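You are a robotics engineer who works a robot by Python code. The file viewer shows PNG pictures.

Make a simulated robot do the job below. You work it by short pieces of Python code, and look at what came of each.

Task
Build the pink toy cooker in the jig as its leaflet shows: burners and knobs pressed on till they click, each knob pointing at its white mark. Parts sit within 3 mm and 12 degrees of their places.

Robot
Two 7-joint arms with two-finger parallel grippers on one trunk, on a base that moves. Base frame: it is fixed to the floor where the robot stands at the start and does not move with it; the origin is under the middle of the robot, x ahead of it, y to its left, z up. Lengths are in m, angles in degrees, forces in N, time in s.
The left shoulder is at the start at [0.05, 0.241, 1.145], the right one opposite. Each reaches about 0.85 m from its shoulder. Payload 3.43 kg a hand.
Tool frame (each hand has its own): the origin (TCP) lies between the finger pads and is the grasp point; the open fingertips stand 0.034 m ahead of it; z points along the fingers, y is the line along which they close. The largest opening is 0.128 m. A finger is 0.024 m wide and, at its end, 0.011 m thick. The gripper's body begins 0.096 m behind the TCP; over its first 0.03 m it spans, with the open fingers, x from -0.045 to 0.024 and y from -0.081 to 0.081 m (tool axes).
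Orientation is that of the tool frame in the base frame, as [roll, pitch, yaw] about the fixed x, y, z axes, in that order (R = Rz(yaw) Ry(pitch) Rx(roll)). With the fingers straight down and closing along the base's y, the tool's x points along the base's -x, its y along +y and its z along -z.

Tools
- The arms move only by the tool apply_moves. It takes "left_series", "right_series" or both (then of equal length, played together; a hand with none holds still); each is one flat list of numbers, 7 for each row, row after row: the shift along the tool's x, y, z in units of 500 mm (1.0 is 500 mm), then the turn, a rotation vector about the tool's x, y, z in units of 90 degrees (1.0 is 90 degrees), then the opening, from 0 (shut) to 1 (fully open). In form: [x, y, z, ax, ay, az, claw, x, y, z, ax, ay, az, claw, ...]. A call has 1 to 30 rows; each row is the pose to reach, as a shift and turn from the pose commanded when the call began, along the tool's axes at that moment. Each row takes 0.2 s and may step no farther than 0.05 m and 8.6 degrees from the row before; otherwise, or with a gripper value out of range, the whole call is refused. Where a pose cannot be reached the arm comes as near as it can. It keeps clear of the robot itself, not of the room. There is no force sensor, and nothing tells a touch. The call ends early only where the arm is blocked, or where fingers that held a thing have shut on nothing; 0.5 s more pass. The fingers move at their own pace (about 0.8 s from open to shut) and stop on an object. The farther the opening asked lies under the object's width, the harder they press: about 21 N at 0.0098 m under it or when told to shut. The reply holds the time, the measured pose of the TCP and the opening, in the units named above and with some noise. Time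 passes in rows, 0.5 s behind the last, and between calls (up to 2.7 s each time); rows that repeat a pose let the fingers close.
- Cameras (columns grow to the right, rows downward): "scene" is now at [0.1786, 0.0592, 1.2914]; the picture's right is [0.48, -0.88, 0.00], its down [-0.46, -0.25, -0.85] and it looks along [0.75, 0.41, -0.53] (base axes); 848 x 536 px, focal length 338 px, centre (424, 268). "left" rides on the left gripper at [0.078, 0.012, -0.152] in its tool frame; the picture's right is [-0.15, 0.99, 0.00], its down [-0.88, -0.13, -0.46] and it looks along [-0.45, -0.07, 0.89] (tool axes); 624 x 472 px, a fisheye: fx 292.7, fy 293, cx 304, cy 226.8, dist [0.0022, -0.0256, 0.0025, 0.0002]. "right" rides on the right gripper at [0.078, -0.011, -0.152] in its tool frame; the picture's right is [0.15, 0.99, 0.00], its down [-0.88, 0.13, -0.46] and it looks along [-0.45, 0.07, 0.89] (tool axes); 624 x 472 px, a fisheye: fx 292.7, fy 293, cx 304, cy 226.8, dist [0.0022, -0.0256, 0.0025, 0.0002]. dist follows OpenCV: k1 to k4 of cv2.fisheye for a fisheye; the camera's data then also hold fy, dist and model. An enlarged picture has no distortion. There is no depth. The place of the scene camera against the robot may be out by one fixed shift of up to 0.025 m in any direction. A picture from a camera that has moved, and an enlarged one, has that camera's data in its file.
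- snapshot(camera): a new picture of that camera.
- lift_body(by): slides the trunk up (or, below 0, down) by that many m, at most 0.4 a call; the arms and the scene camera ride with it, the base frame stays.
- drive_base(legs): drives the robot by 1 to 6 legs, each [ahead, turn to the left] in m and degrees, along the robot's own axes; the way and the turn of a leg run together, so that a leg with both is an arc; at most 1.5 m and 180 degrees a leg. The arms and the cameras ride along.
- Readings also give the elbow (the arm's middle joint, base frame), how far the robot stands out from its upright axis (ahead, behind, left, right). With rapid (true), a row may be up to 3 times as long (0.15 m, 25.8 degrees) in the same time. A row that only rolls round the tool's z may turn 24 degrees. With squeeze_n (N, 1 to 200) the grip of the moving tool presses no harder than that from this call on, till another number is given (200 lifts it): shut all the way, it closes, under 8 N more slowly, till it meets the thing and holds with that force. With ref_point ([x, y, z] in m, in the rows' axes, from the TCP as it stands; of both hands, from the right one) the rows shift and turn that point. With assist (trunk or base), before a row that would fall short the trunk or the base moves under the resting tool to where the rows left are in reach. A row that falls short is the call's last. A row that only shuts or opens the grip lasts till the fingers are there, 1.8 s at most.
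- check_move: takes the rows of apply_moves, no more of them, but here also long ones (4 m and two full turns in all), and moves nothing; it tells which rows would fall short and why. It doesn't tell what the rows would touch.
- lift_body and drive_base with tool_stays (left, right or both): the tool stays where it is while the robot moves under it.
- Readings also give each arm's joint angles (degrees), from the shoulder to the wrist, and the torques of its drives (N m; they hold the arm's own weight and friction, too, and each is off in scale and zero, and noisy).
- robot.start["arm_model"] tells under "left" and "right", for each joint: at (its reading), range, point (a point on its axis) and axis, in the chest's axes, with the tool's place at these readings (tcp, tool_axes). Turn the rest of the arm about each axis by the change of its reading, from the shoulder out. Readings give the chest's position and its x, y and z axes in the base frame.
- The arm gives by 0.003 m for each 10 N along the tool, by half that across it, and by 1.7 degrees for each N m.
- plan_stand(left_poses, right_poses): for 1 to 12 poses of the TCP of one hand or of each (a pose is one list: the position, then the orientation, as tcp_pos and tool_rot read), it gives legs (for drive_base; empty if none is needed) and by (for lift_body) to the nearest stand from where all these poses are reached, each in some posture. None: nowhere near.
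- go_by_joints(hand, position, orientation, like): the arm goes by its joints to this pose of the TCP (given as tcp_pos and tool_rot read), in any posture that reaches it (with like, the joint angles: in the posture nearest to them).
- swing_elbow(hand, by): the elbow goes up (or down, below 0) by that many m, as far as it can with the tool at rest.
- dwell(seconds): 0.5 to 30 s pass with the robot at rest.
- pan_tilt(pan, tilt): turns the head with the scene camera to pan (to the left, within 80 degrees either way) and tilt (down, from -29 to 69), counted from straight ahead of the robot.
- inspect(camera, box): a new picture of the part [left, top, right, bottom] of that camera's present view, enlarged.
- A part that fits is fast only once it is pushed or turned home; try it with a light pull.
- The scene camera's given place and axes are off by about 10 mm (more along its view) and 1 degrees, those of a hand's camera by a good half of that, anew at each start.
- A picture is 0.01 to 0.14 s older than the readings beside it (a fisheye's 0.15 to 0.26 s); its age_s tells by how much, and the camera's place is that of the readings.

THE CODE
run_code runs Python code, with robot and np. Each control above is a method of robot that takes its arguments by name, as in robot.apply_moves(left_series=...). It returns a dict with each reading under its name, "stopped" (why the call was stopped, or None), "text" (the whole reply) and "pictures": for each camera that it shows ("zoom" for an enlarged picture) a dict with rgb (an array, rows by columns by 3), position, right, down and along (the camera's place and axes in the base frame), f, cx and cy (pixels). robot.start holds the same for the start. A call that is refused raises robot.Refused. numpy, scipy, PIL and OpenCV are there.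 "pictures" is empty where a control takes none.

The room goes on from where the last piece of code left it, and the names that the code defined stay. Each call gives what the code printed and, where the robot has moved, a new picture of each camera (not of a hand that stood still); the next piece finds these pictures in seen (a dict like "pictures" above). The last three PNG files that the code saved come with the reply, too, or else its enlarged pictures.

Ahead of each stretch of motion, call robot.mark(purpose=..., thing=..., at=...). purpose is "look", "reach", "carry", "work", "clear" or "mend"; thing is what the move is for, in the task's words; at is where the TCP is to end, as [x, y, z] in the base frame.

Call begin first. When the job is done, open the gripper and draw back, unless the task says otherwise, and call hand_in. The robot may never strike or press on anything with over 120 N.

Request:
begin()

```text
The code runs in /workdir/runs/start0.
time: 0.0
left_tcp_pos: [0.4468, 0.3938, 1.0961]
left_tool_rot: [180.0, 0.0, -179.9]
left_gripper_width: 0.1281
left_joint angles: [-28.8, 127.2, 36.4, 88.8, 121.9, -92.1, 20.1]
left_joint torques: [9.23, 7.51, 6.08, -2.45, 0.01, -0.03, 0.01]
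left_elbow: [0.1582, 0.4818, 1.3109]
right_tcp_pos: [0.3727, 0.0277, 1.1247]
right_tool_rot: [180.0, -0.1, 179.9]
right_gripper_width: 0.128
right_joint angles: [110.4, 5.5, -73.3, 86.3, -69.8, 108.9, -92.8]
right_joint torques: [17.39, 2.39, 5.79, -1.42, 0.1, -0.01, -0.18]
right_elbow: [0.3386, -0.2518, 1.2598]
trunk travel left (down, up): [-0.316, 0.085]
robot x, y, heading: [0.0001, -0.0029, -0.2]
stands out: [0.491, 0.28, 0.552, 0.312]
chest position: [-0.0002, 0.0005, 1.1451]
chest axes: [[1.0, 0.0, 0.0], [0.0, 1.0, 0.0], [0.0, 0.0, 1.0]]
head pan, tilt: [28.6, 31.9]
at 0 s; pictures: scene, right, left
```

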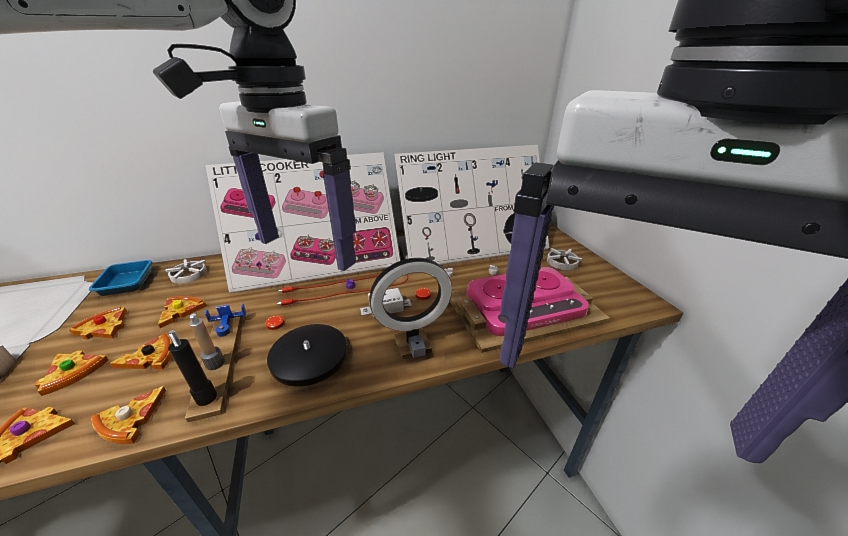

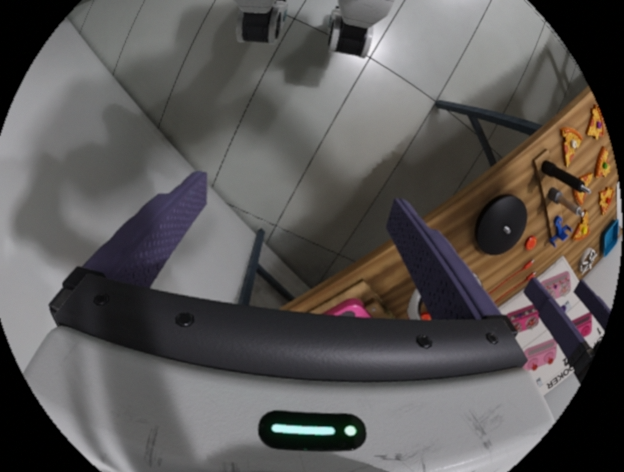

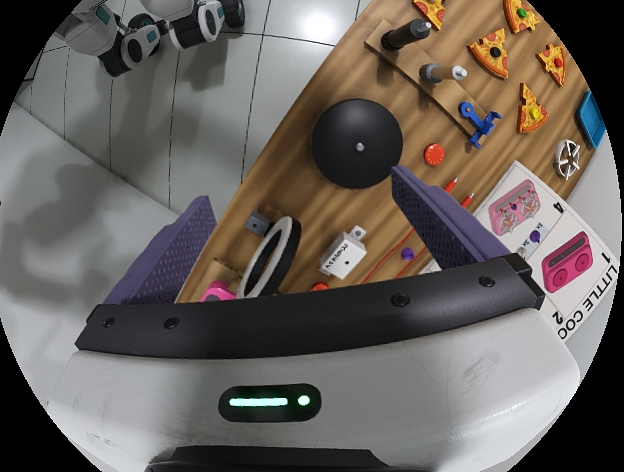

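```python
from PIL import Image
print(robot.start.keys())
print(robot.start['arm_model'])
for k,p in robot.start['pictures'].items():
    print(k,{a:(b if a!='rgb' else b.shape) for a,b in p.items()})
def zoom(cam,box,name):
    r=robot.inspect(camera=cam,box=box)
    p=r['pictures']['zoom']
    Image.fromarray(p['rgb']).save(name)
    return p
z1=zoom('scene',[200,140,410,300],'z1.png')
z2=zoom('scene',[440,230,620,360],'z2.png')
z3=zoom('left',[470,150,624,340],'z3.png')
print({a:(b if a!='rgb' else b.shape) for a,b in z1.items()})
```

```text
dict_keys(['stopped', 'text', 'time', 'left_tcp_pos', 'left_tool_rot', 'left_gripper_width', 'left_joint angles', 'left_joint torques', 'left_elbow', 'right_tcp_pos', 'right_tool_rot', 'right_gripper_width', 'right_joint angles', 'right_joint torques', 'right_elbow', 'trunk travel left (down, up)', 'robot x, y, heading', 'stands out', 'chest position', 'chest axes', 'head pan, tilt', 'pictures', 'arm_model'])
{'left': {'at': [-28.75, 127.15, 36.36, 88.81, 121.93, -92.14, 20.06], 'range': [[-66.0, 170.0], [-23.0, 147.0], [-147.0, 147.0], [2.0, 144.0], [-164.0, 164.0], [-115.0, 115.0], [-172.0, 172.0]], 'point': [[0.05, 0.1768, 0.0], [0.05, 0.2412, 0.0], [0.077, 0.3153, 0.0492], [0.1587, 0.4811, 0.1647], [0.2543, 0.4644, 0.1789], [0.4459, 0.3947, 0.1866], [0.4459, 0.3947, 0.1316]], 'axis': [[0.0, -1.0, 0.0], [0.8767, 0.0, -0.481], [-0.2905, -0.797, -0.5295], [0.211, 0.4863, -0.8479], [-0.9391, 0.3415, -0.0379], [-0.3417, -0.9398, -0.0003], [-0.0006, -0.0001, 1.0]], 'slides': [False, False, False, False, False, False, False], 'tcp': [0.446, 0.3947, -0.0494], 'tool_axes': [[-1.0, -0.0014, -0.0006], [-0.0014, 1.0, 0.0001], [0.0006, 0.0001, -1.0]]}, 'right': {'at': [110.36, 5.51, -73.27, 86.3, -69.84, 108.87, -92.8], 'range': [[-66.0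, 170.0], [-23.0, 147.0], [-147.0, 147.0], [2.0, 144.0], [-164.0, 164.0], [-115.0, 115.0], [-172.0, 172.0]], 'point': [[0.05, -0.1767, 0.0], [0.05, -0.2411, 0.0], [0.1368, -0.2501, 0.0322], [0.339, -0.2519, 0.1134], [0.3621, -0.1643, 0.151], [0.3716, 0.0285, 0.217], [0.3716, 0.0285, 0.162]], 'axis': [[0.0, -1.0, 0.0], [0.3479, 0.0, -0.9375], [0.9332, -0.096, 0.3463], [-0.3591, -0.2865, 0.8882], [0.0463, 0.9451, 0.3236], [-0.9988, 0.0489, 0.0], [0.0, 0.0001, -1.0]], 'slides': [False, False, False, False, False, False, False], 'tcp': [0.3716, 0.0285, -0.019], 'tool_axes': [[-1.0, 0.0001, 0.0], [0.0001, 1.0, 0.0001], [0.0, 0.0001, -1.0]]}}
scene {'position': array([0.1786, 0.0592, 1.2914]), 'right': array([ 0.4786, -0.8781,  0.    ]), 'down': array([-0.4644, -0.2531, -0.8487]), 'along': array([ 0.7452,  0.4062, -0.5289]), 'f': 338.4, 'cx': 424.0, 'cy': 268.0, 'age_s': 0.123, 'rgb': (536, 848, 3)}
right {'position': array([0.2937, 0.0178, 1.278 ]), 'right': array([-0.1461,  0.9892, -0.001 ]), 'down': array([0.8814, 0.1306, 0.4539]), 'along': array([ 0.4492,  0.0655, -0.891 ]), 'f': 292.7, 'cx': 304.0, 'cy': 226.8, 'fy': 293.0, 'dist': array([ 0.0022, -0.0256,  0.0025,  0.0002]), 'model': 'fisheye', 'age_s': 0.182, 'rgb': (472, 624, 3)}
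left {'position': array([0.3691, 0.4054, 1.2479]), 'right': array([ 0.146 ,  0.9892, -0.001 ]), 'down': array([ 0.8803, -0.1295,  0.4562]), 'along': array([ 0.4512, -0.0675, -0.8899]), 'f': 292.7, 'cx': 304.0, 'cy': 226.8, 'fy': 293.0, 'dist': array([ 0.0022, -0.0256,  0.0025,  0.0002]), 'model': 'fisheye', 'age_s': 0.164, 'rgb': (472, 624, 3)}
{'position': array([0.1786, 0.0592, 1.2914]), 'right': array([ 0.4786, -0.8781,  0.    ]), 'down': array([-0.4644, -0.2531, -0.8487]), 'along': array([ 0.7452,  0.4062, -0.5289]), 'f': 1133.8, 'cx': 822.7, 'cy': 428.8, 'age_s': 0.123, 'rgb': (536, 848, 3)}
at 0 s; pictures: z1.png, z2.png, z3.png
```

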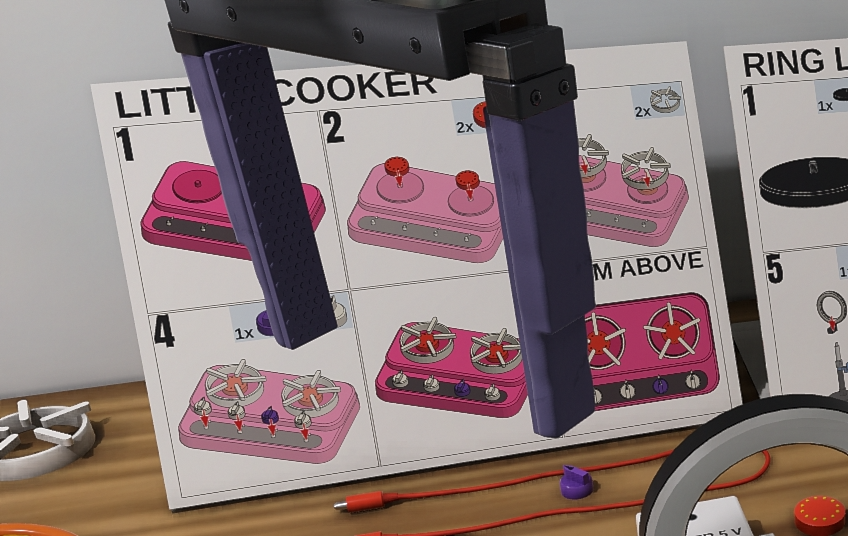

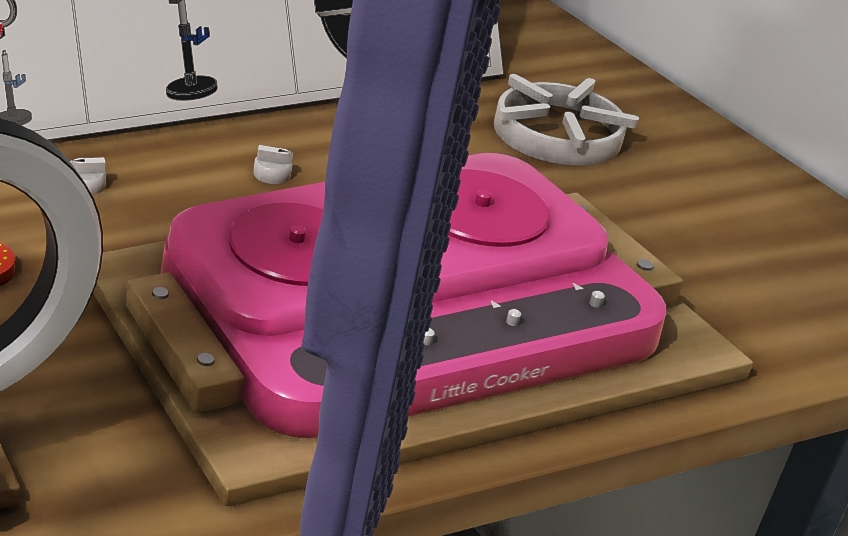

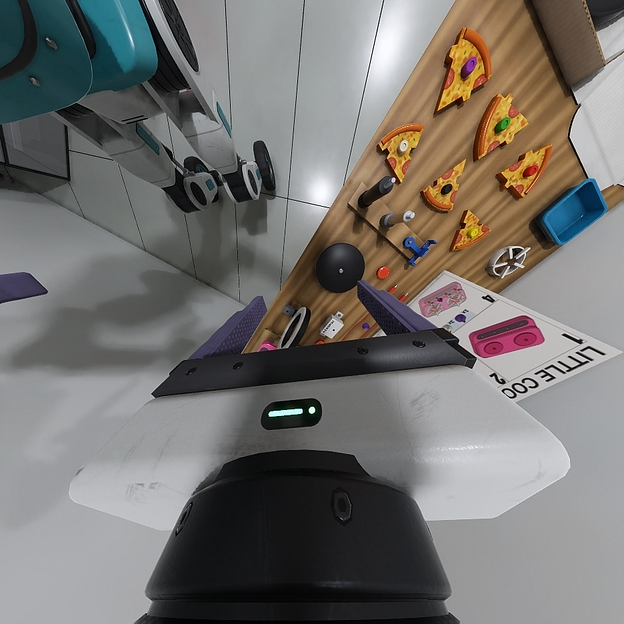

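```python
print({a:(b if a!='rgb' else b.shape) for a,b in z3.items()})
z4=zoom('scene',[210,205,310,295],'z1.png')
z5=zoom('scene',[285,190,405,280],'z2.png')
z6=zoom('scene',[330,240,520,360],'z3.png')
```

```text
{'position': array([0.3691, 0.4054, 1.2479]), 'right': array([ 0.146 ,  0.9892, -0.001 ]), 'down': array([ 0.8803, -0.1295,  0.4562]), 'along': array([ 0.4512, -0.0675, -0.8899]), 'f': 145.5, 'cx': 311.8, 'cy': 311.8, 'age_s': 0.164, 'rgb': (624, 624, 3)}
at 0 s; pictures: z1.png, z2.png, z3.png
```

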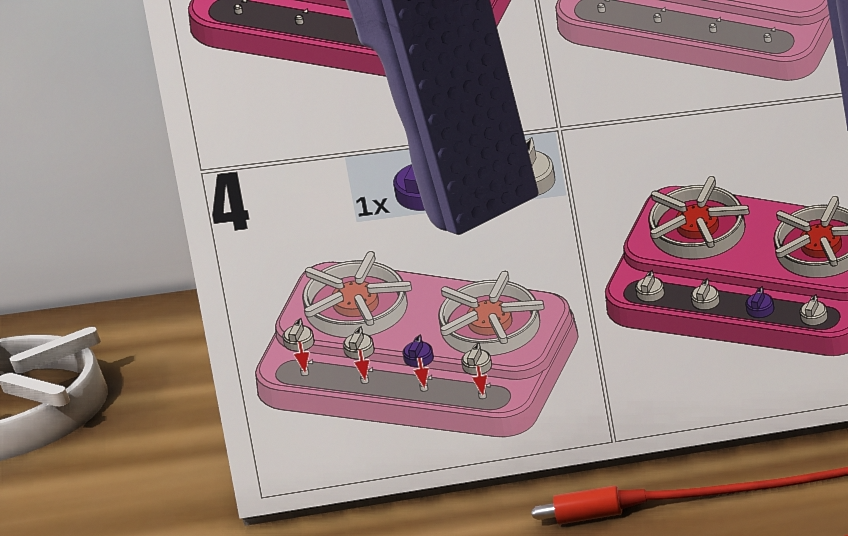

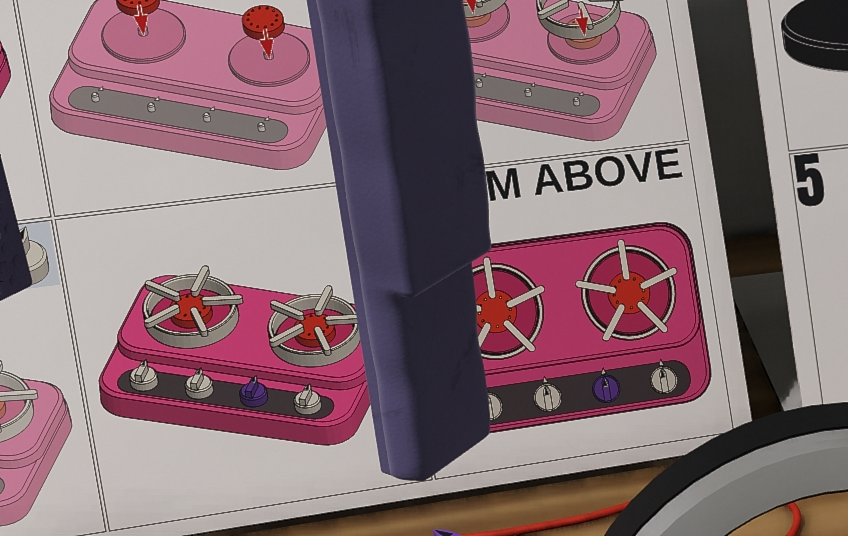

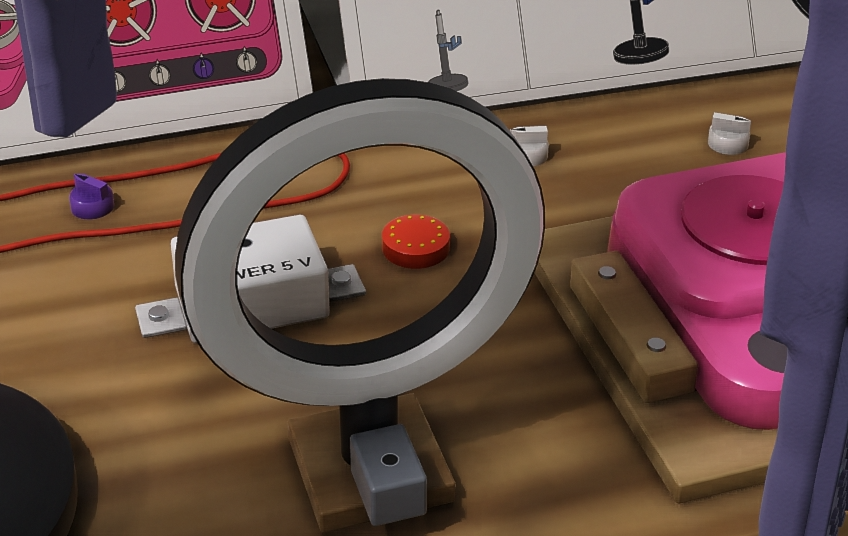

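```python
import cv2
from scipy.spatial.transform import Rotation as Rot
np.set_printoptions(precision=4,suppress=True)
def ray(p,u,v):
    if p.get('model')=='fisheye':
        K=np.array([[p['f'],0,p['cx']],[0,p['fy'],p['cy']],[0,0,1]])
        x,y=(u-p['cx'])/p['f'],(v-p['cy'])/p['fy']
        td=np.hypot(x,y); k=p['dist']; t=td
        for i in range(30):
            t=td/(1+k[0]*t**2+k[1]*t**4+k[2]*t**6+k[3]*t**8)
        s=np.sin(t)/max(td,1e-9)
        d=x*s*p['right']+y*s*p['down']+np.cos(t)*p['along']
    else:
        d=(u-p['cx'])/p['f']*p['right']+(v-p['cy'])/p['f']*p['down']+p['along']
    return np.array(p['position']),d/np.linalg.norm(d)
def onz(p,u,v,z):
    o,d=ray(p,u,v); return o+d*(z-o[2])/d[2]
def proj(p,X):
    d=np.asarray(X,float)-p['position']
    x,y,z=d@p['right'],d@p['down'],d@p['along']
    if p.get('model')=='fisheye':
        r=np.hypot(x,y); t=np.arctan2(r,z); k=p['dist']
        td=t*(1+k[0]*t**2+k[1]*t**4+k[2]*t**6+k[3]*t**8)
        return np.stack([p['cx']+p['f']*td*x/r,p['cy']+p['fy']*td*y/r],-1)
    return np.stack([p['cx']+p['f']*x/z,p['cy']+p['f']*y/z],-1)
def tri(obs):
    A=np.zeros((3,3));b=np.zeros(3);rs=[]
    for p,u,v in obs:
        o,d=ray(p,u,v);M=np.eye(3)-np.outer(d,d);A+=M;b+=M@o;rs.append((o,M))
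    X=np.linalg.solve(A,b)
    return X,[round(float(np.linalg.norm(M@(X-o))),4) for o,M in rs]
S0=robot.start['pictures']['scene'];L0=robot.start['pictures']['left'];R0=robot.start['pictures']['right']
print('cap',tri([(S0,274,321),(L0,435,154),(R0,532,243)]))
print('screw',tri([(S0,306,342),(L0,360,147),(R0,507,229)]))
print('purple',tri([(S0,350,284),(L0,408,254)]))
print('grate',tri([(S0,186,270),(L0,568,159)]))
print('pizza white',tri([(S0,123,411),(R0,576,146)]))
```

```text
cap (array([0.4932, 0.5918, 0.8217]), [0.0101, 0.007, 0.0066])
screw (array([0.4657, 0.4676, 0.8412]), [0.0111, 0.0058, 0.0086])
purple (array([0.6822, 0.5492, 0.8161]), [0.0105, 0.0105])
grate (array([0.4962, 0.8715, 0.8704]), [0.0051, 0.0051])
pizza white (array([0.238 , 0.5846, 0.8561]), [0.0029, 0.0029])
at 0 s; pictures: none, as the robot has not moved
```

```python
for n,(u,v) in dict(edgeL=(0,483),edgeM=(400,384),cornerR=(683,313),backR=(555,229),cap1=(274,323),cap2=(423,295),purple=(350,286),w1=(449,273),w2=(493,271),grateL=(186,274),grateR=(563,262),jigFL=(483,350),jigFR=(609,319),ring=(415,345),leafL=(228,292),leafR=(399,268),leaf2R=(548,248)).items():
    print(n,onz(S0,u,v,0.82))
for n,(u,v) in dict(wall1=(512,366),wall2=(620,535),leg=(570,476),leg2=(232,535)).items(): print(n,onz(S0,u,v,0))
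for n,(u,v) in dict(wall1=(68,20),wall2=(200,180),wall3=(310,285),leg=(260,231),leg2=(436,103)).items(): print(n,onz(R0,u,v,0))
z1=zoom('scene',[440,225,600,325],'z1.png')
z2=zoom('scene',[0,240,300,430],'z2.png')
z3=zoom('left',[300,130,480,310],'z3.png')
```

```text
edgeL [0.1126 0.6531 0.82  ]
edgeM [0.496  0.2787 0.82  ]
cornerR [ 0.9497 -0.1608  0.82  ]
backR [1.2546 0.1636 0.82  ]
cap1 [0.5021 0.5924 0.82  ]
cap2 [0.737  0.3662 0.82  ]
purple [0.6843 0.5394 0.82  ]
w1 [0.8522 0.3531 0.82  ]
w2 [0.9156 0.2568 0.82  ]
grateL [0.5256 0.9425 0.82  ]
grateR [1.0501 0.1051 0.82  ]
jigFL [0.6382 0.1823 0.82  ]
jigFR [ 0.851  -0.0212  0.82  ]
ring [0.5878 0.3021 0.82  ]
leafL [0.5267 0.7769 0.82  ]
leafR [0.8113 0.4791 0.82  ]
leaf2R [1.1121 0.1571 0.82  ]
wall1 [1.4041 0.2335 0.    ]
wall2 [ 0.8854 -0.2663  0.    ]
leg [ 0.9976 -0.0984  0.    ]
leg2 [0.2941 0.8185 0.    ]
wall1 [-0.1261 -1.3487  0.    ]
wall2 [ 0.7635 -0.4143  0.    ]
wall3 [1.2903 0.1973 0.    ]
leg [ 0.9933 -0.1014  0.    ]
leg2 [0.2284 0.6113 0.    ]
at 0 s; pictures: z1.png, z2.png, z3.png
```

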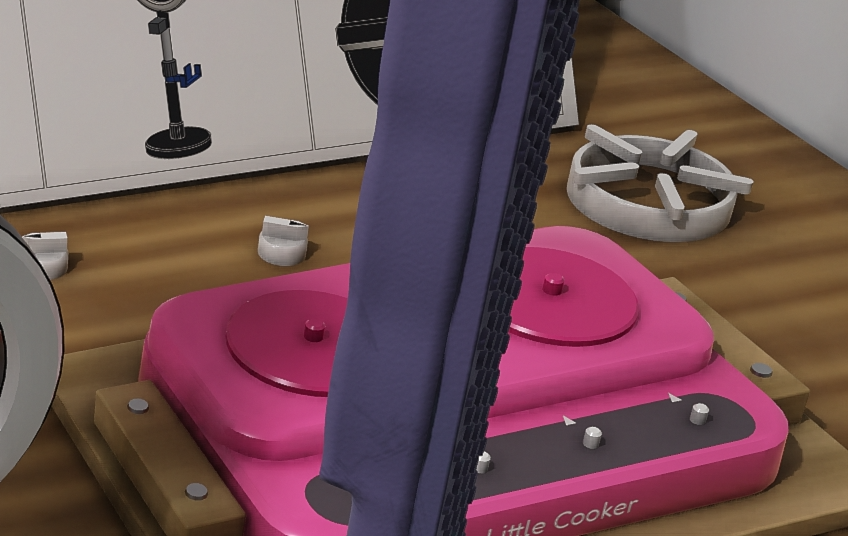

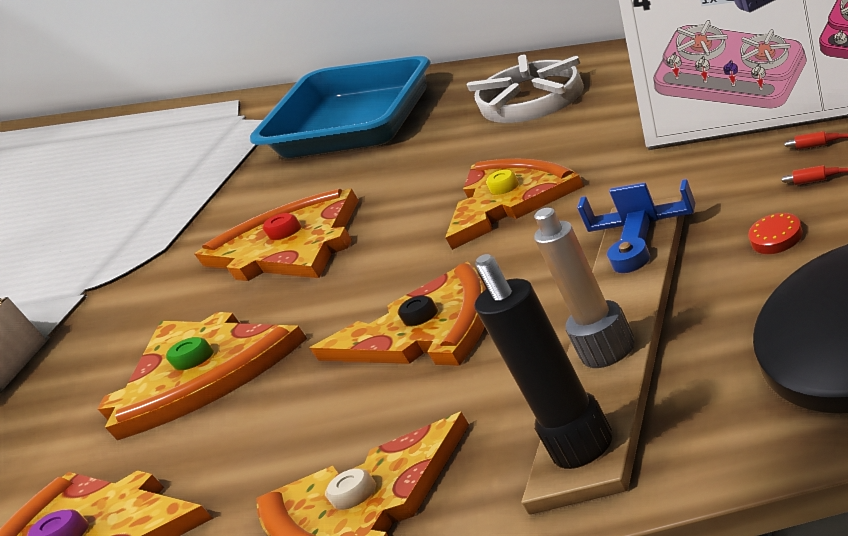

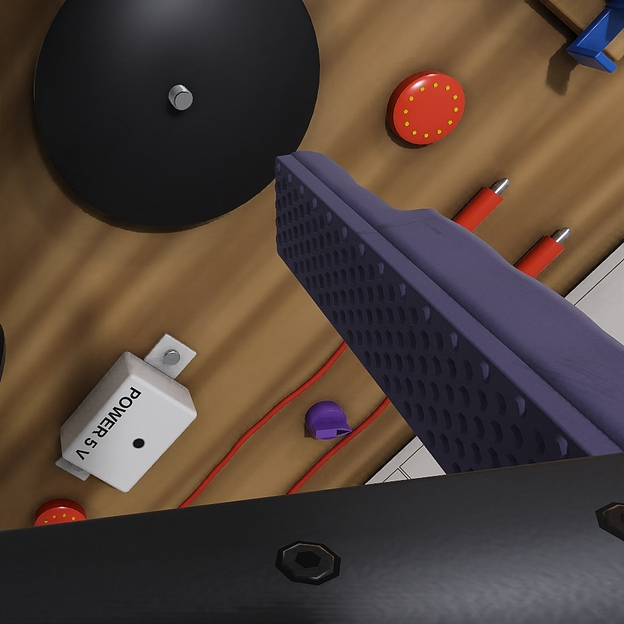

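```python
z1=zoom('right',[200,0,440,160],'z1.png')
z2=zoom('left',[60,0,300,160],'z2.png')
z3=zoom('left',[530,120,610,200],'z3.png')
for z in (z1,z2,z3): print({a:(b if a!='rgb' else b.shape) for a,b in z.items()})
print(onz(R0,258,42,0.03),onz(R0,350,56,0.03),onz(L0,125,72,0.03),onz(L0,200,48,0.03))
```

```text
{'position': array([0.2937, 0.0178, 1.278 ]), 'right': array([-0.1461,  0.9892, -0.001 ]), 'down': array([0.8814, 0.1306, 0.4539]), 'along': array([ 0.4492,  0.0655, -0.891 ]), 'f': 539.5, 'cx': 262.2, 'cy': 675.9, 'age_s': 0.182, 'rgb': (624, 624, 3)}
{'position': array([0.3691, 0.4054, 1.2479]), 'right': array([ 0.146 ,  0.9892, -0.001 ]), 'down': array([ 0.8803, -0.1295,  0.4562]), 'along': array([ 0.4512, -0.0675, -0.8899]), 'f': 292.9, 'cx': 627.8, 'cy': 627.8, 'age_s': 0.164, 'rgb': (624, 624, 3)}
{'position': array([0.3691, 0.4054, 1.2479]), 'right': array([ 0.146 ,  0.9892, -0.001 ]), 'down': array([ 0.8803, -0.1295,  0.4562]), 'along': array([ 0.4512, -0.0675, -0.8899]), 'f': 307.8, 'cx': -36.3, 'cy': 660.0, 'age_s': 0.164, 'rgb': (624, 624, 3)}
[ 0.1136 -0.1998  0.03  ] [0.1203 0.1812 0.03  ] [ 0.0889 -0.375   0.03  ] [0.1059 0.0098 0.03  ]
at 0 s; pictures: z1.png, z2.png, z3.png
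```

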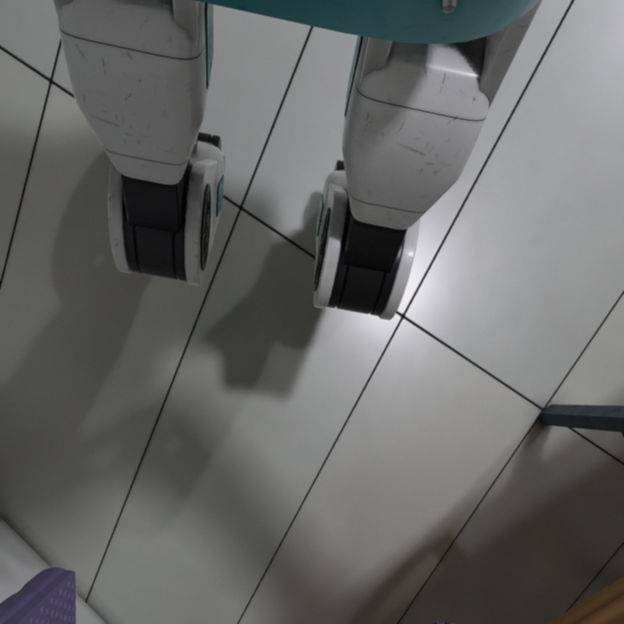

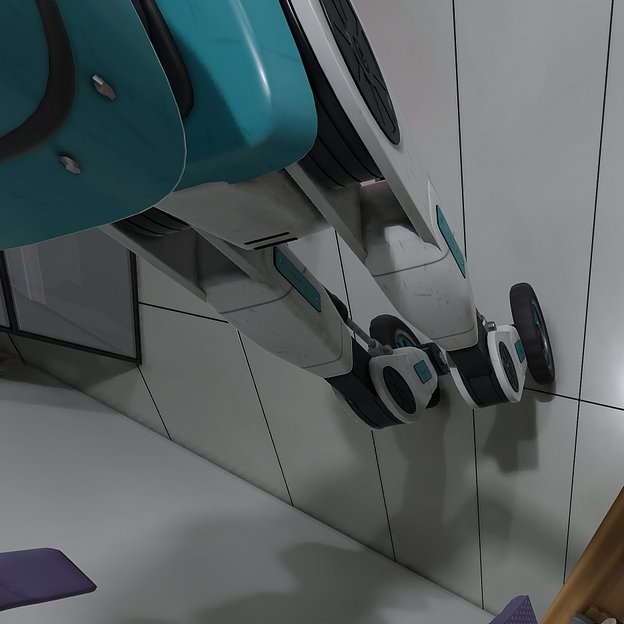

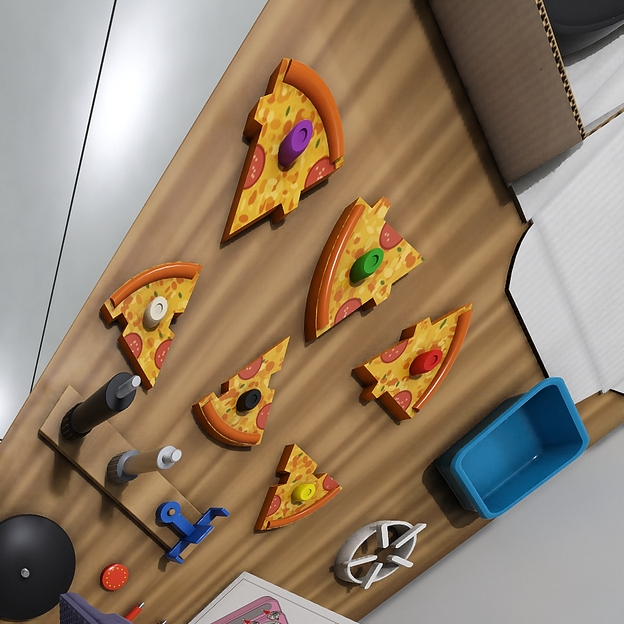

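```python
fl1=zoom('left',[150,170,250,270],'z1.png')
fl2=zoom('left',[360,140,460,240],'z2.png')
fs1=zoom('scene',[230,190,372,280],'z3.png')
def meta(z): return {a:(b if a!='rgb' else b.shape) for a,b in z.items()}
for z in (fl1,fl2,fs1): print(meta(z))
r=robot.snapshot(camera='left'); print(r.keys()); print(r['text'])
```

```text
{'position': array([0.3691, 0.4054, 1.2479]), 'right': array([ 0.146 ,  0.9892, -0.001 ]), 'down': array([ 0.8803, -0.1295,  0.4562]), 'along': array([ 0.4512, -0.0675, -0.8899]), 'f': 1543.9, 'cx': 911.8, 'cy': 352.9, 'age_s': 0.164, 'rgb': (624, 624, 3)}
{'position': array([0.3691, 0.4054, 1.2479]), 'right': array([ 0.146 ,  0.9892, -0.001 ]), 'down': array([ 0.8803, -0.1295,  0.4562]), 'along': array([ 0.4512, -0.0675, -0.8899]), 'f': 1489.9, 'cx': -289.0, 'cy': 528.2, 'age_s': 0.164, 'rgb': (624, 624, 3)}
{'position': array([0.1786, 0.0592, 1.2914]), 'right': array([ 0.4786, -0.8781,  0.    ]), 'down': array([-0.4644, -0.2531, -0.8487]), 'along': array([ 0.7452,  0.4062, -0.5289]), 'f': 2015.6, 'cx': 1156.5, 'cy': 464.5, 'age_s': 0.123, 'rgb': (536, 848, 3)}
dict_keys(['stopped', 'text', 'taken', 'pictures'])
taken
at 0 s; pictures: z1.png, z2.png, z3.png
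```

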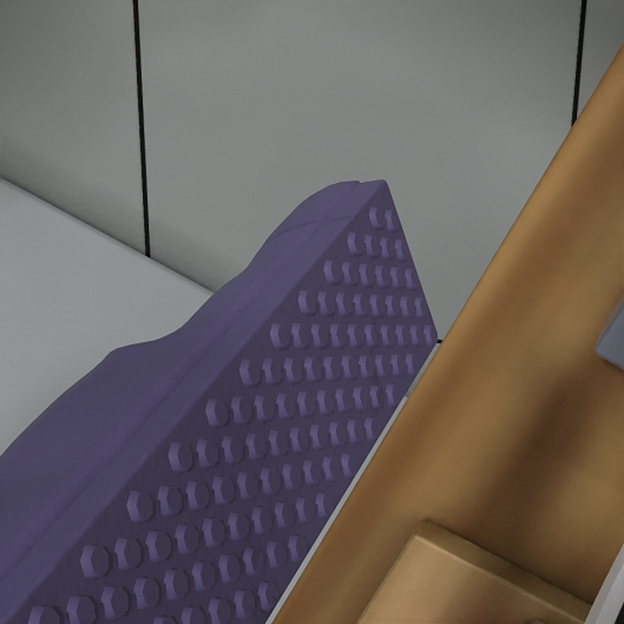

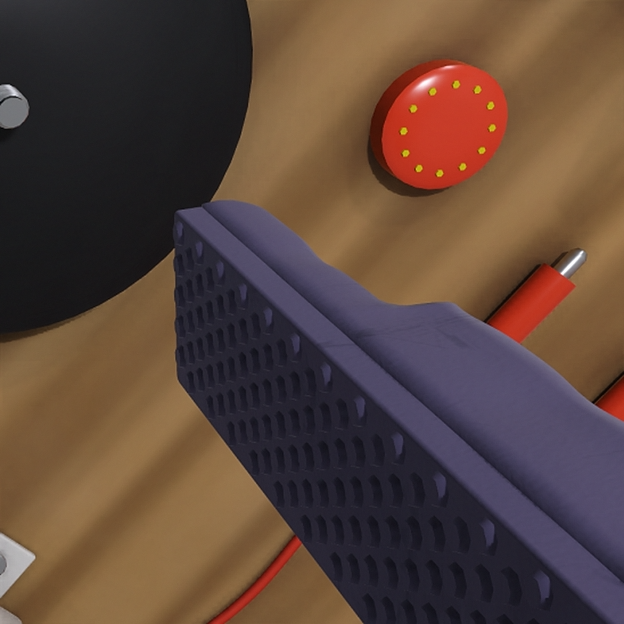

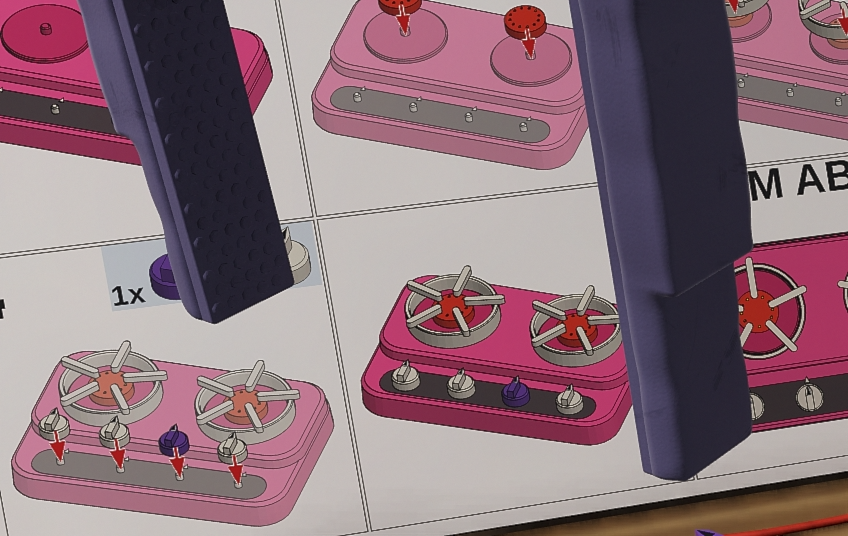

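```python
fr1=zoom('right',[150,145,250,245],'z1.png')
fr2=zoom('right',[360,170,460,270],'z2.png')
fs2=zoom('scene',[490,300,800,490],'z3.png')
def Tof(r,h):
    T=np.eye(4);T[:3,:3]=Rot.from_euler('xyz',r[h+'_tool_rot'],degrees=True).as_matrix();T[:3,3]=r[h+'_tcp_pos'];return T
def tp(T,p): return (T[:3,:3]@np.asarray(p,float).T).T+T[:3,3]
st=robot.start
for h,zs in (('left',(fl1,fl2,fs1)),('right',(fr1,fr2,fs2))):
    T=Tof(st,h)
    for z in zs:
        print(h,[proj(z,tp(T,[x,y,0.034])).round(0).tolist() for y in (-0.064,0.064) for x in (0.012,-0.012)])
```

```text
left [[410.0, 221.0], [462.0, 383.0], [1408.0, 80.0], [1409.0, 256.0]]
left [[-773.0, 401.0], [-723.0, 557.0], [190.0, 265.0], [191.0, 435.0]]
left [[608.0, 498.0], [683.0, 446.0], [189.0, 357.0], [272.0, 316.0]]
right [[414.0, 241.0], [413.0, 411.0], [1381.0, 379.0], [1332.0, 535.0]]
right [[-799.0, 89.0], [-800.0, 262.0], [186.0, 229.0], [135.0, 388.0]]
right [[599.0, 422.0], [584.0, 335.0], [32.0, 202.0], [57.0, 146.0]]
at 0 s; pictures: z1.png, z2.png, z3.png
```

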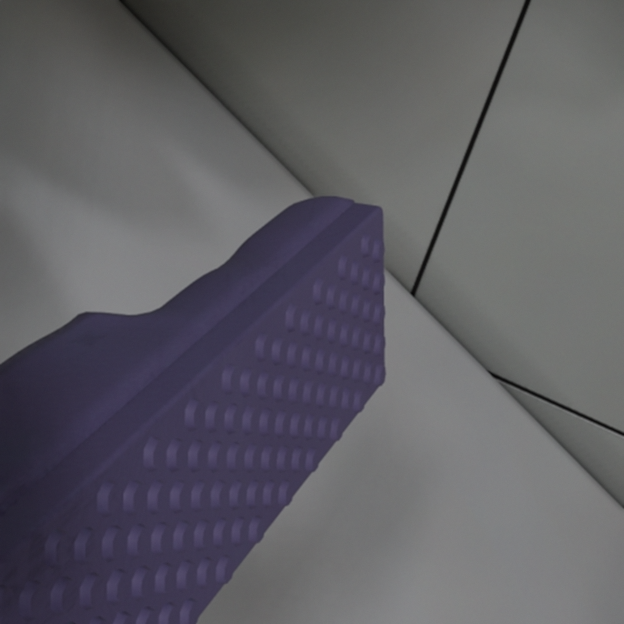

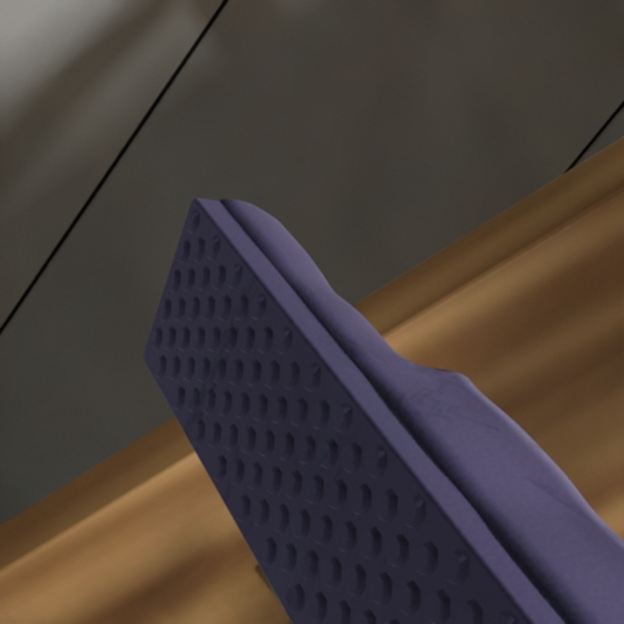

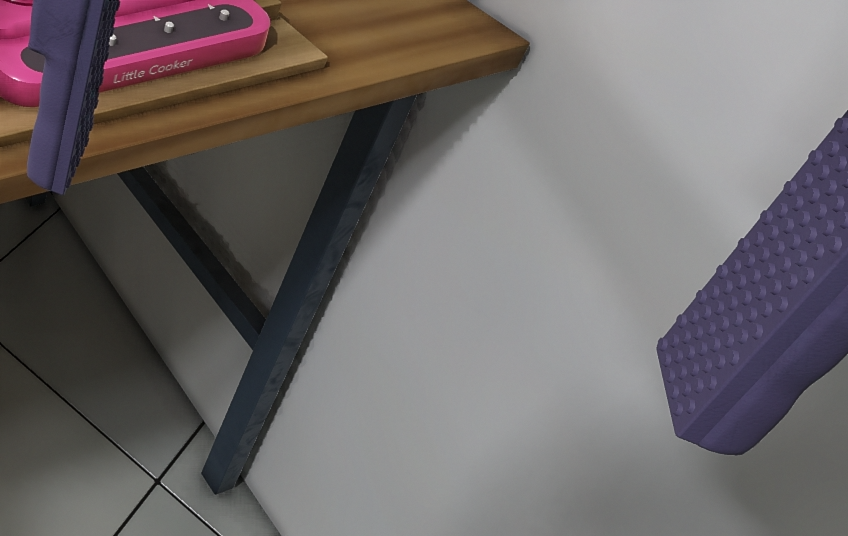

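```python
a1=zoom('scene',[255,270,405,365],'z1.png')
a2=zoom('left',[310,130,480,280],'z2.png')
a3=zoom('right',[480,205,550,275],'z3.png')
```

```text
at 0 s; pictures: z1.png, z2.png, z3.png
```

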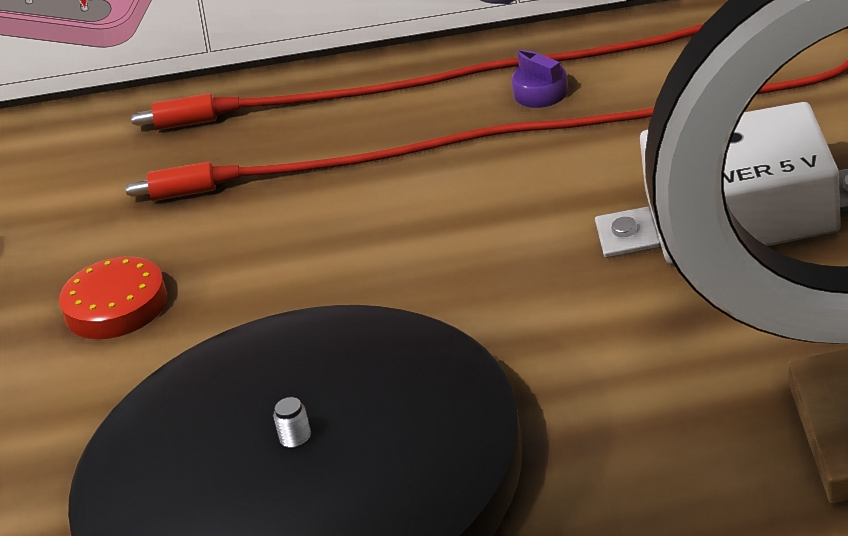

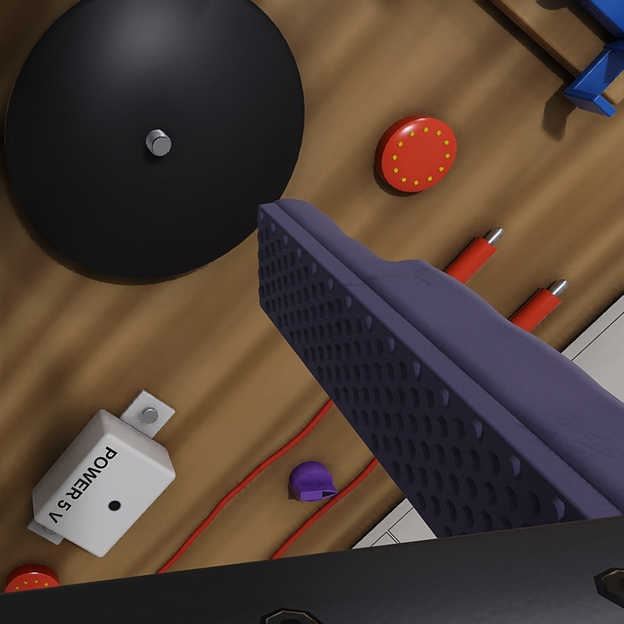

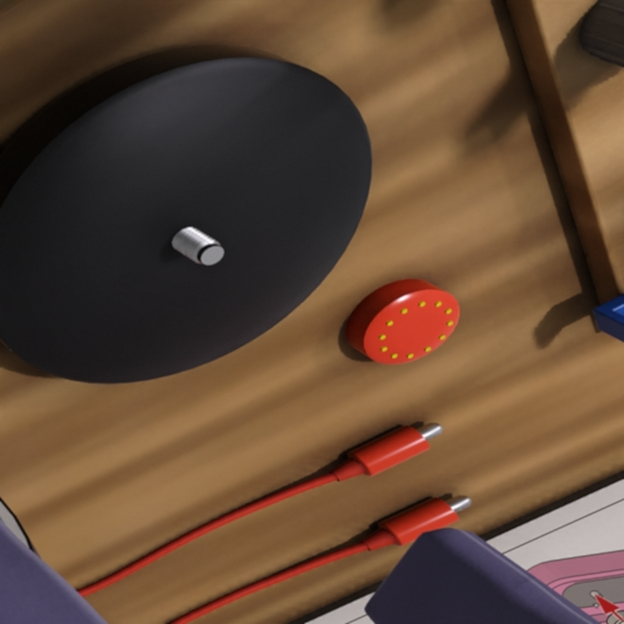

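```python
b1=zoom('scene',[200,380,620,536],'z1.png')
b2=zoom('right',[190,60,460,300],'z2.png')
b3=zoom('left',[100,0,340,220],'z3.png')
```

```text
at 0 s; pictures: z1.png, z2.png, z3.png
```

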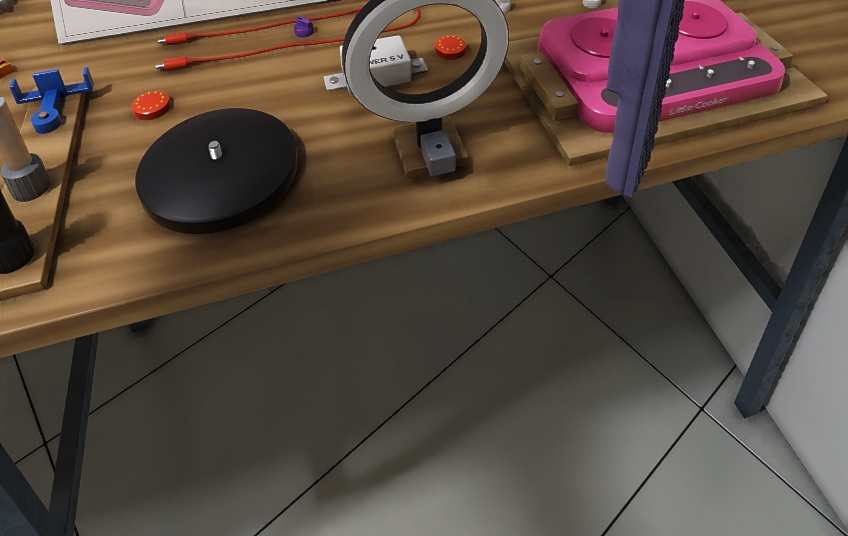

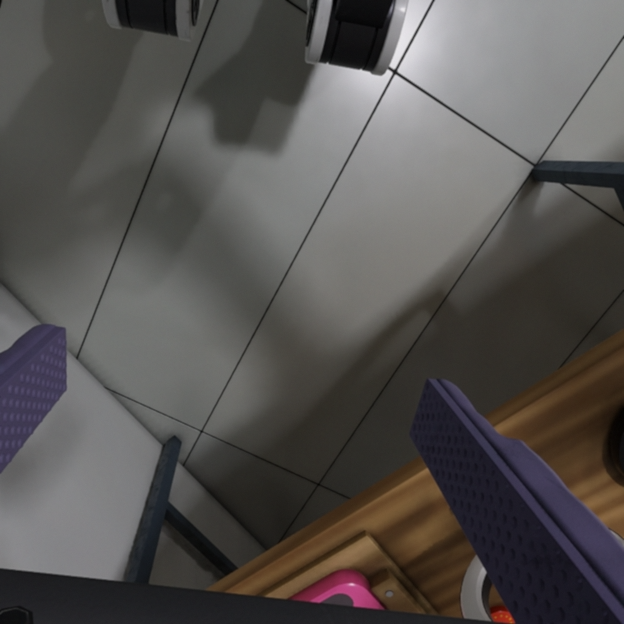

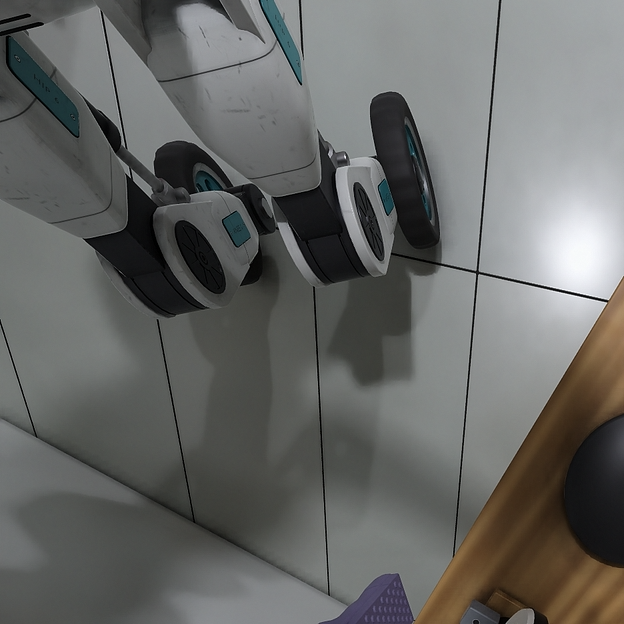

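```python
from scipy.optimize import least_squares
CAL={'scene':np.zeros(9),'left':np.zeros(6),'right':np.zeros(6)}
HEAD=[0.0]
def camR(p):
    M=np.stack([p['right'],p['down'],p['along']],1);U,_,V=np.linalg.svd(M);return U@V
def cor(p,cam=None,cal=None):
    cam=cam or p['cam']
    c=(cal or CAL)[cam];R=camR(p);q=dict(p)
    q['position']=p['position']+R@c[:3]
    if cam=='scene': q['position']=q['position']+Rot.from_euler('z',p.get('head',0),degrees=True).apply(c[6:9])
    R2=R@Rot.from_rotvec(c[3:6]).as_matrix()
    q['right'],q['down'],q['along']=R2.T
    return q
for z in (fl1,fl2,a2,b3,L0): z['cam']='left'
for z in (fr1,fr2,a3,b2,R0): z['cam']='right'
for z in (fs1,fs2,a1,b1,S0): z['cam']='scene'
TL,TR=Tof(st,'left'),Tof(st,'right')
def ft(T,x,y,z=0.034): return tp(T,[x*0.012,y*0.064,z])
KN=[(fl1,386,180,ft(TL,1,-1)),(fl1,438,342,ft(TL,-1,-1)),(fl2,175,211,ft(TL,1,1)),(fl2,177,378,ft(TL,-1,1)),
(fr1,382,207,ft(TR,1,-1)),(fr1,384,380,ft(TR,-1,-1)),(fr2,196,198,ft(TR,1,1)),(fr2,144,356,ft(TR,-1,1)),
(fs1,214,323,ft(TL,1,1)),(fs1,294,285,ft(TL,-1,1)),(fs1,644,474,ft(TL,1,-1)),(fs2,676,434,ft(TR,1,-1)),(fs2,657,348,ft(TR,-1,-1)),(fs2,63,194,ft(TR,1,1))]
PT={'screw':[(a1,288,407),(a2,161,144),(a3,211,255)],
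'cap1':[(a1,110,284),(a2,421,156),(a3,417,330)],
'plug1':[(a1,126,191),(a2,501,229),(a3,441,428)],
'plug2':[(a1,131,120),(a2,566,281),(a3,471,501)],
'bolt':[(a1,624,225),(a2,150,415)],
'f1':[(b1,702,408),(b2,202,431)],'f2':[(b1,551,276),(b2,319,484)],'f3':[(b2,394,71),(b3,477,272)],
'jb':[(b1,559,94),(b2,390,593)]}
def rres(p,u,v,X):
    o,d=ray(p,u,v);w=X-o;return np.cross(d,w),np.linalg.norm(w)
def ba():
    names=list(PT);X0=np.concatenate([tri([(cor(p),u,v) for p,u,v in PT[n]])[0] for n in names])
    def un(x): return {'scene':x[:9],'left':x[9:15],'right':x[15:21]}
    def f(x):
        cal=un(x);r=[x[:3]/0.007,x[3:6]/0.012,x[6:9]/0.012,x[9:12]/0.004,x[12:15]/0.007,x[15:18]/0.004,x[18:21]/0.007]
        for p,u,v,X in KN:
            e,d=rres(cor(p,cal=cal),u,v,X);r.append(e/(0.0005 if p['cam']!='scene' else 0.0008))
        for i,n in enumerate(names):
            X=x[21+3*i:24+3*i]
            for p,u,v in PT[n]:
                e,d=rres(cor(p,cal=cal),u,v,X);r.append(e/(d*0.0015))
            if n[0]=='f' and n[1].isdigit(): r.append([X[2]/0.002])
        return np.concatenate(r)
    s=least_squares(f,np.concatenate([CAL['scene'],CAL['left'],CAL['right'],X0]))
    CAL.update(un(s.x));sd=np.sqrt(np.diag(np.linalg.inv(s.jac.T@s.jac)))
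    print(s.cost,CAL,sd[:21])
    for i,n in enumerate(names): print(n,s.x[21+3*i:24+3*i],sd[21+3*i:24+3*i])
ba()
```

```text
16.50363918145144 {'scene': array([-0.0012,  0.0011,  0.0026, -0.0029, -0.0099, -0.0065,  0.0027,
        0.0053, -0.0067]), 'left': array([ 0.0023,  0.0058,  0.0019, -0.002 ,  0.0004,  0.009 ]), 'right': array([-0.001 ,  0.002 ,  0.0071, -0.0081,  0.0101,  0.0017])} [0.0061 0.0061 0.006  0.0038 0.0028 0.0027 0.0061 0.0061 0.0061 0.0008
 0.0009 0.0008 0.0044 0.0035 0.0024 0.0006 0.0009 0.0007 0.0041 0.0025
 0.0018]
screw [0.4713 0.4758 0.8377] [0.0013 0.0011 0.0019]
cap1 [0.5021 0.6046 0.8125] [0.0016 0.0022 0.0028]
plug1 [0.5471 0.6493 0.8087] [0.002  0.0028 0.0032]
plug2 [0.5808 0.6856 0.8095] [0.0024 0.0034 0.0036]
bolt [0.6292 0.4656 0.8057] [0.0023 0.0015 0.0031]
f1 [ 0.9656 -0.009   0.    ] [0.0064 0.0034 0.002 ]
f2 [1.0841 0.3311 0.    ] [0.0068 0.0037 0.002 ]
f3 [ 0.1172  0.2817 -0.0002] [0.0049 0.0029 0.002 ]
jb [0.6975 0.2317 0.8318] [0.0068 0.0031 0.0068]
at 0 s; pictures: none, as the robot has not moved
```

```python
ZT=0.802
S=cor(S0)
e1,e2=onz(S,0,483,ZT),onz(S,683,313,ZT)
TH=np.degrees(np.arctan2(*(e2-e1)[[1,0]]))+90;print(TH)
RT=Rot.from_euler('z',TH,degrees=True).as_matrix()
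def ab(X): return np.asarray(X)@RT
def xy(A): return np.asarray(A,float)@RT.T
for n,(u,v) in dict(edgeL=(0,483),edgeM=(400,384),cornerR=(683,313),backR=(555,229),backL=(100,267),cap1=(274,323),cap2=(423,295),purple=(350,286),w1=(449,273),w2=(493,272),grateL=(187,275),grateR=(563,263),jigFL=(483,350),jigFR=(609,319),ring=(415,345),leafL=(228,292),leafR=(399,268),leaf2R=(548,248),tray=(140,287),tray2=(153,270)).items():
    print(n,ab(onz(S,u,v,ZT)))
def ona(p,u,v,a):
    o,d=ray(p,u,v);o=ab(o);d=ab(d);return o+d*(a-o[0])/d[0]
print('ring top',ona(S,413,258,0.66),ona(S,369,298,0.66),ona(S,452,292,0.66))
print('pole',ab(tri([(S,171,332),(cor(L0),426,26)])[0]),ab(tri([(S,193,316),(cor(L0),462,73)])[0]))
lz=zoom('left',[470,150,624,340],'z3.png');lz['cam']='left'
t=tri([(S,205,165),(cor(lz),624,346)]);print('leaf top',ab(t[0]),t[1])
t=tri([(S,228,292),(cor(lz),447,270)]);print('leaf bot',ab(t[0]),t[1])
for n,(u,v) in dict(wall1=(68,20),wall2=(200,180),wall3=(310,285),leg=(260,231),leg2=(436,103)).items(): print(n,ab(onz(cor(R0),u,v,0)))
g1=zoom('scene',[140,240,235,300],'z1.png');g1['cam']='scene'
g2=zoom('left',[550,135,590,185],'z2.png');g2['cam']='left'
print(meta(g1),meta(g2))
```

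```text
46.45562550175937
edgeL [0.5584 0.3834 0.802 ]
edgeM [ 0.5572 -0.1617  0.802 ]
cornerR [ 0.5584 -0.8032  0.802 ]
backR [ 1.0083 -0.7935  0.802 ]
backL [1.1666 0.5164 0.802 ]
cap1 [0.7894 0.0562 0.802 ]
cap2 [ 0.7909 -0.2749  0.802 ]
purple [ 0.8794 -0.114   0.802 ]
w1 [ 0.8626 -0.3678  0.802 ]
w2 [ 0.833  -0.4798  0.802 ]
grateL [1.0535 0.2828 0.802 ]
grateR [ 0.8176 -0.6838  0.802 ]
jigFL [ 0.5876 -0.3335  0.802 ]
jigFR [ 0.5901 -0.6325  0.802 ]
ring [ 0.6391 -0.2119  0.802 ]
leafL [0.9405 0.1687 0.802 ]
leafR [ 0.925  -0.2489  0.802 ]
leaf2R [ 0.9034 -0.6951  0.802 ]
tray [1.0269 0.3783 0.802 ]
tray2 [1.1073 0.3752 0.802 ]
ring top [ 0.66   -0.217   0.9871] [ 0.66   -0.135   0.9192] [ 0.66   -0.2931  0.8983]
pole [0.6113 0.1429 0.9578] [0.6856 0.1434 0.9269]
leaf top [0.9993 0.1454 1.0874] [0.0029, 0.0029]
leaf bot [0.9415 0.1687 0.8014] [0.0003, 0.0003]
wall1 [-1.021  -0.8307  0.    ]
wall2 [ 0.2466 -0.8357  0.    ]
wall3 [ 1.0549 -0.7986  0.    ]
leg [ 0.631 -0.788  0.   ]
leg2 [0.6183 0.2566 0.    ]
{'position': array([0.1786, 0.0592, 1.2914]), 'right': array([ 0.4786, -0.8781,  0.    ]), 'down': array([-0.4644, -0.2531, -0.8487]), 'along': array([ 0.7452,  0.4062, -0.5289]), 'f': 3021.0, 'cx': 2535.1, 'cy': 250.1, 'age_s': 0.123, 'rgb': (536, 848, 3), 'cam': 'scene'} {'position': array([0.3691, 0.4054, 1.2479]), 'right': array([ 0.146 ,  0.9892, -0.001 ]), 'down': array([ 0.8803, -0.1295,  0.4562]), 'along': array([ 0.4512, -0.0675, -0.8899]), 'f': 1200.9, 'cx': -1381.9, 'cy': 750.7, 'age_s': 0.164, 'rgb': (624, 624, 3), 'cam': 'left'}
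at 0 s; pictures: z3.png, z1.png, z2.png
```

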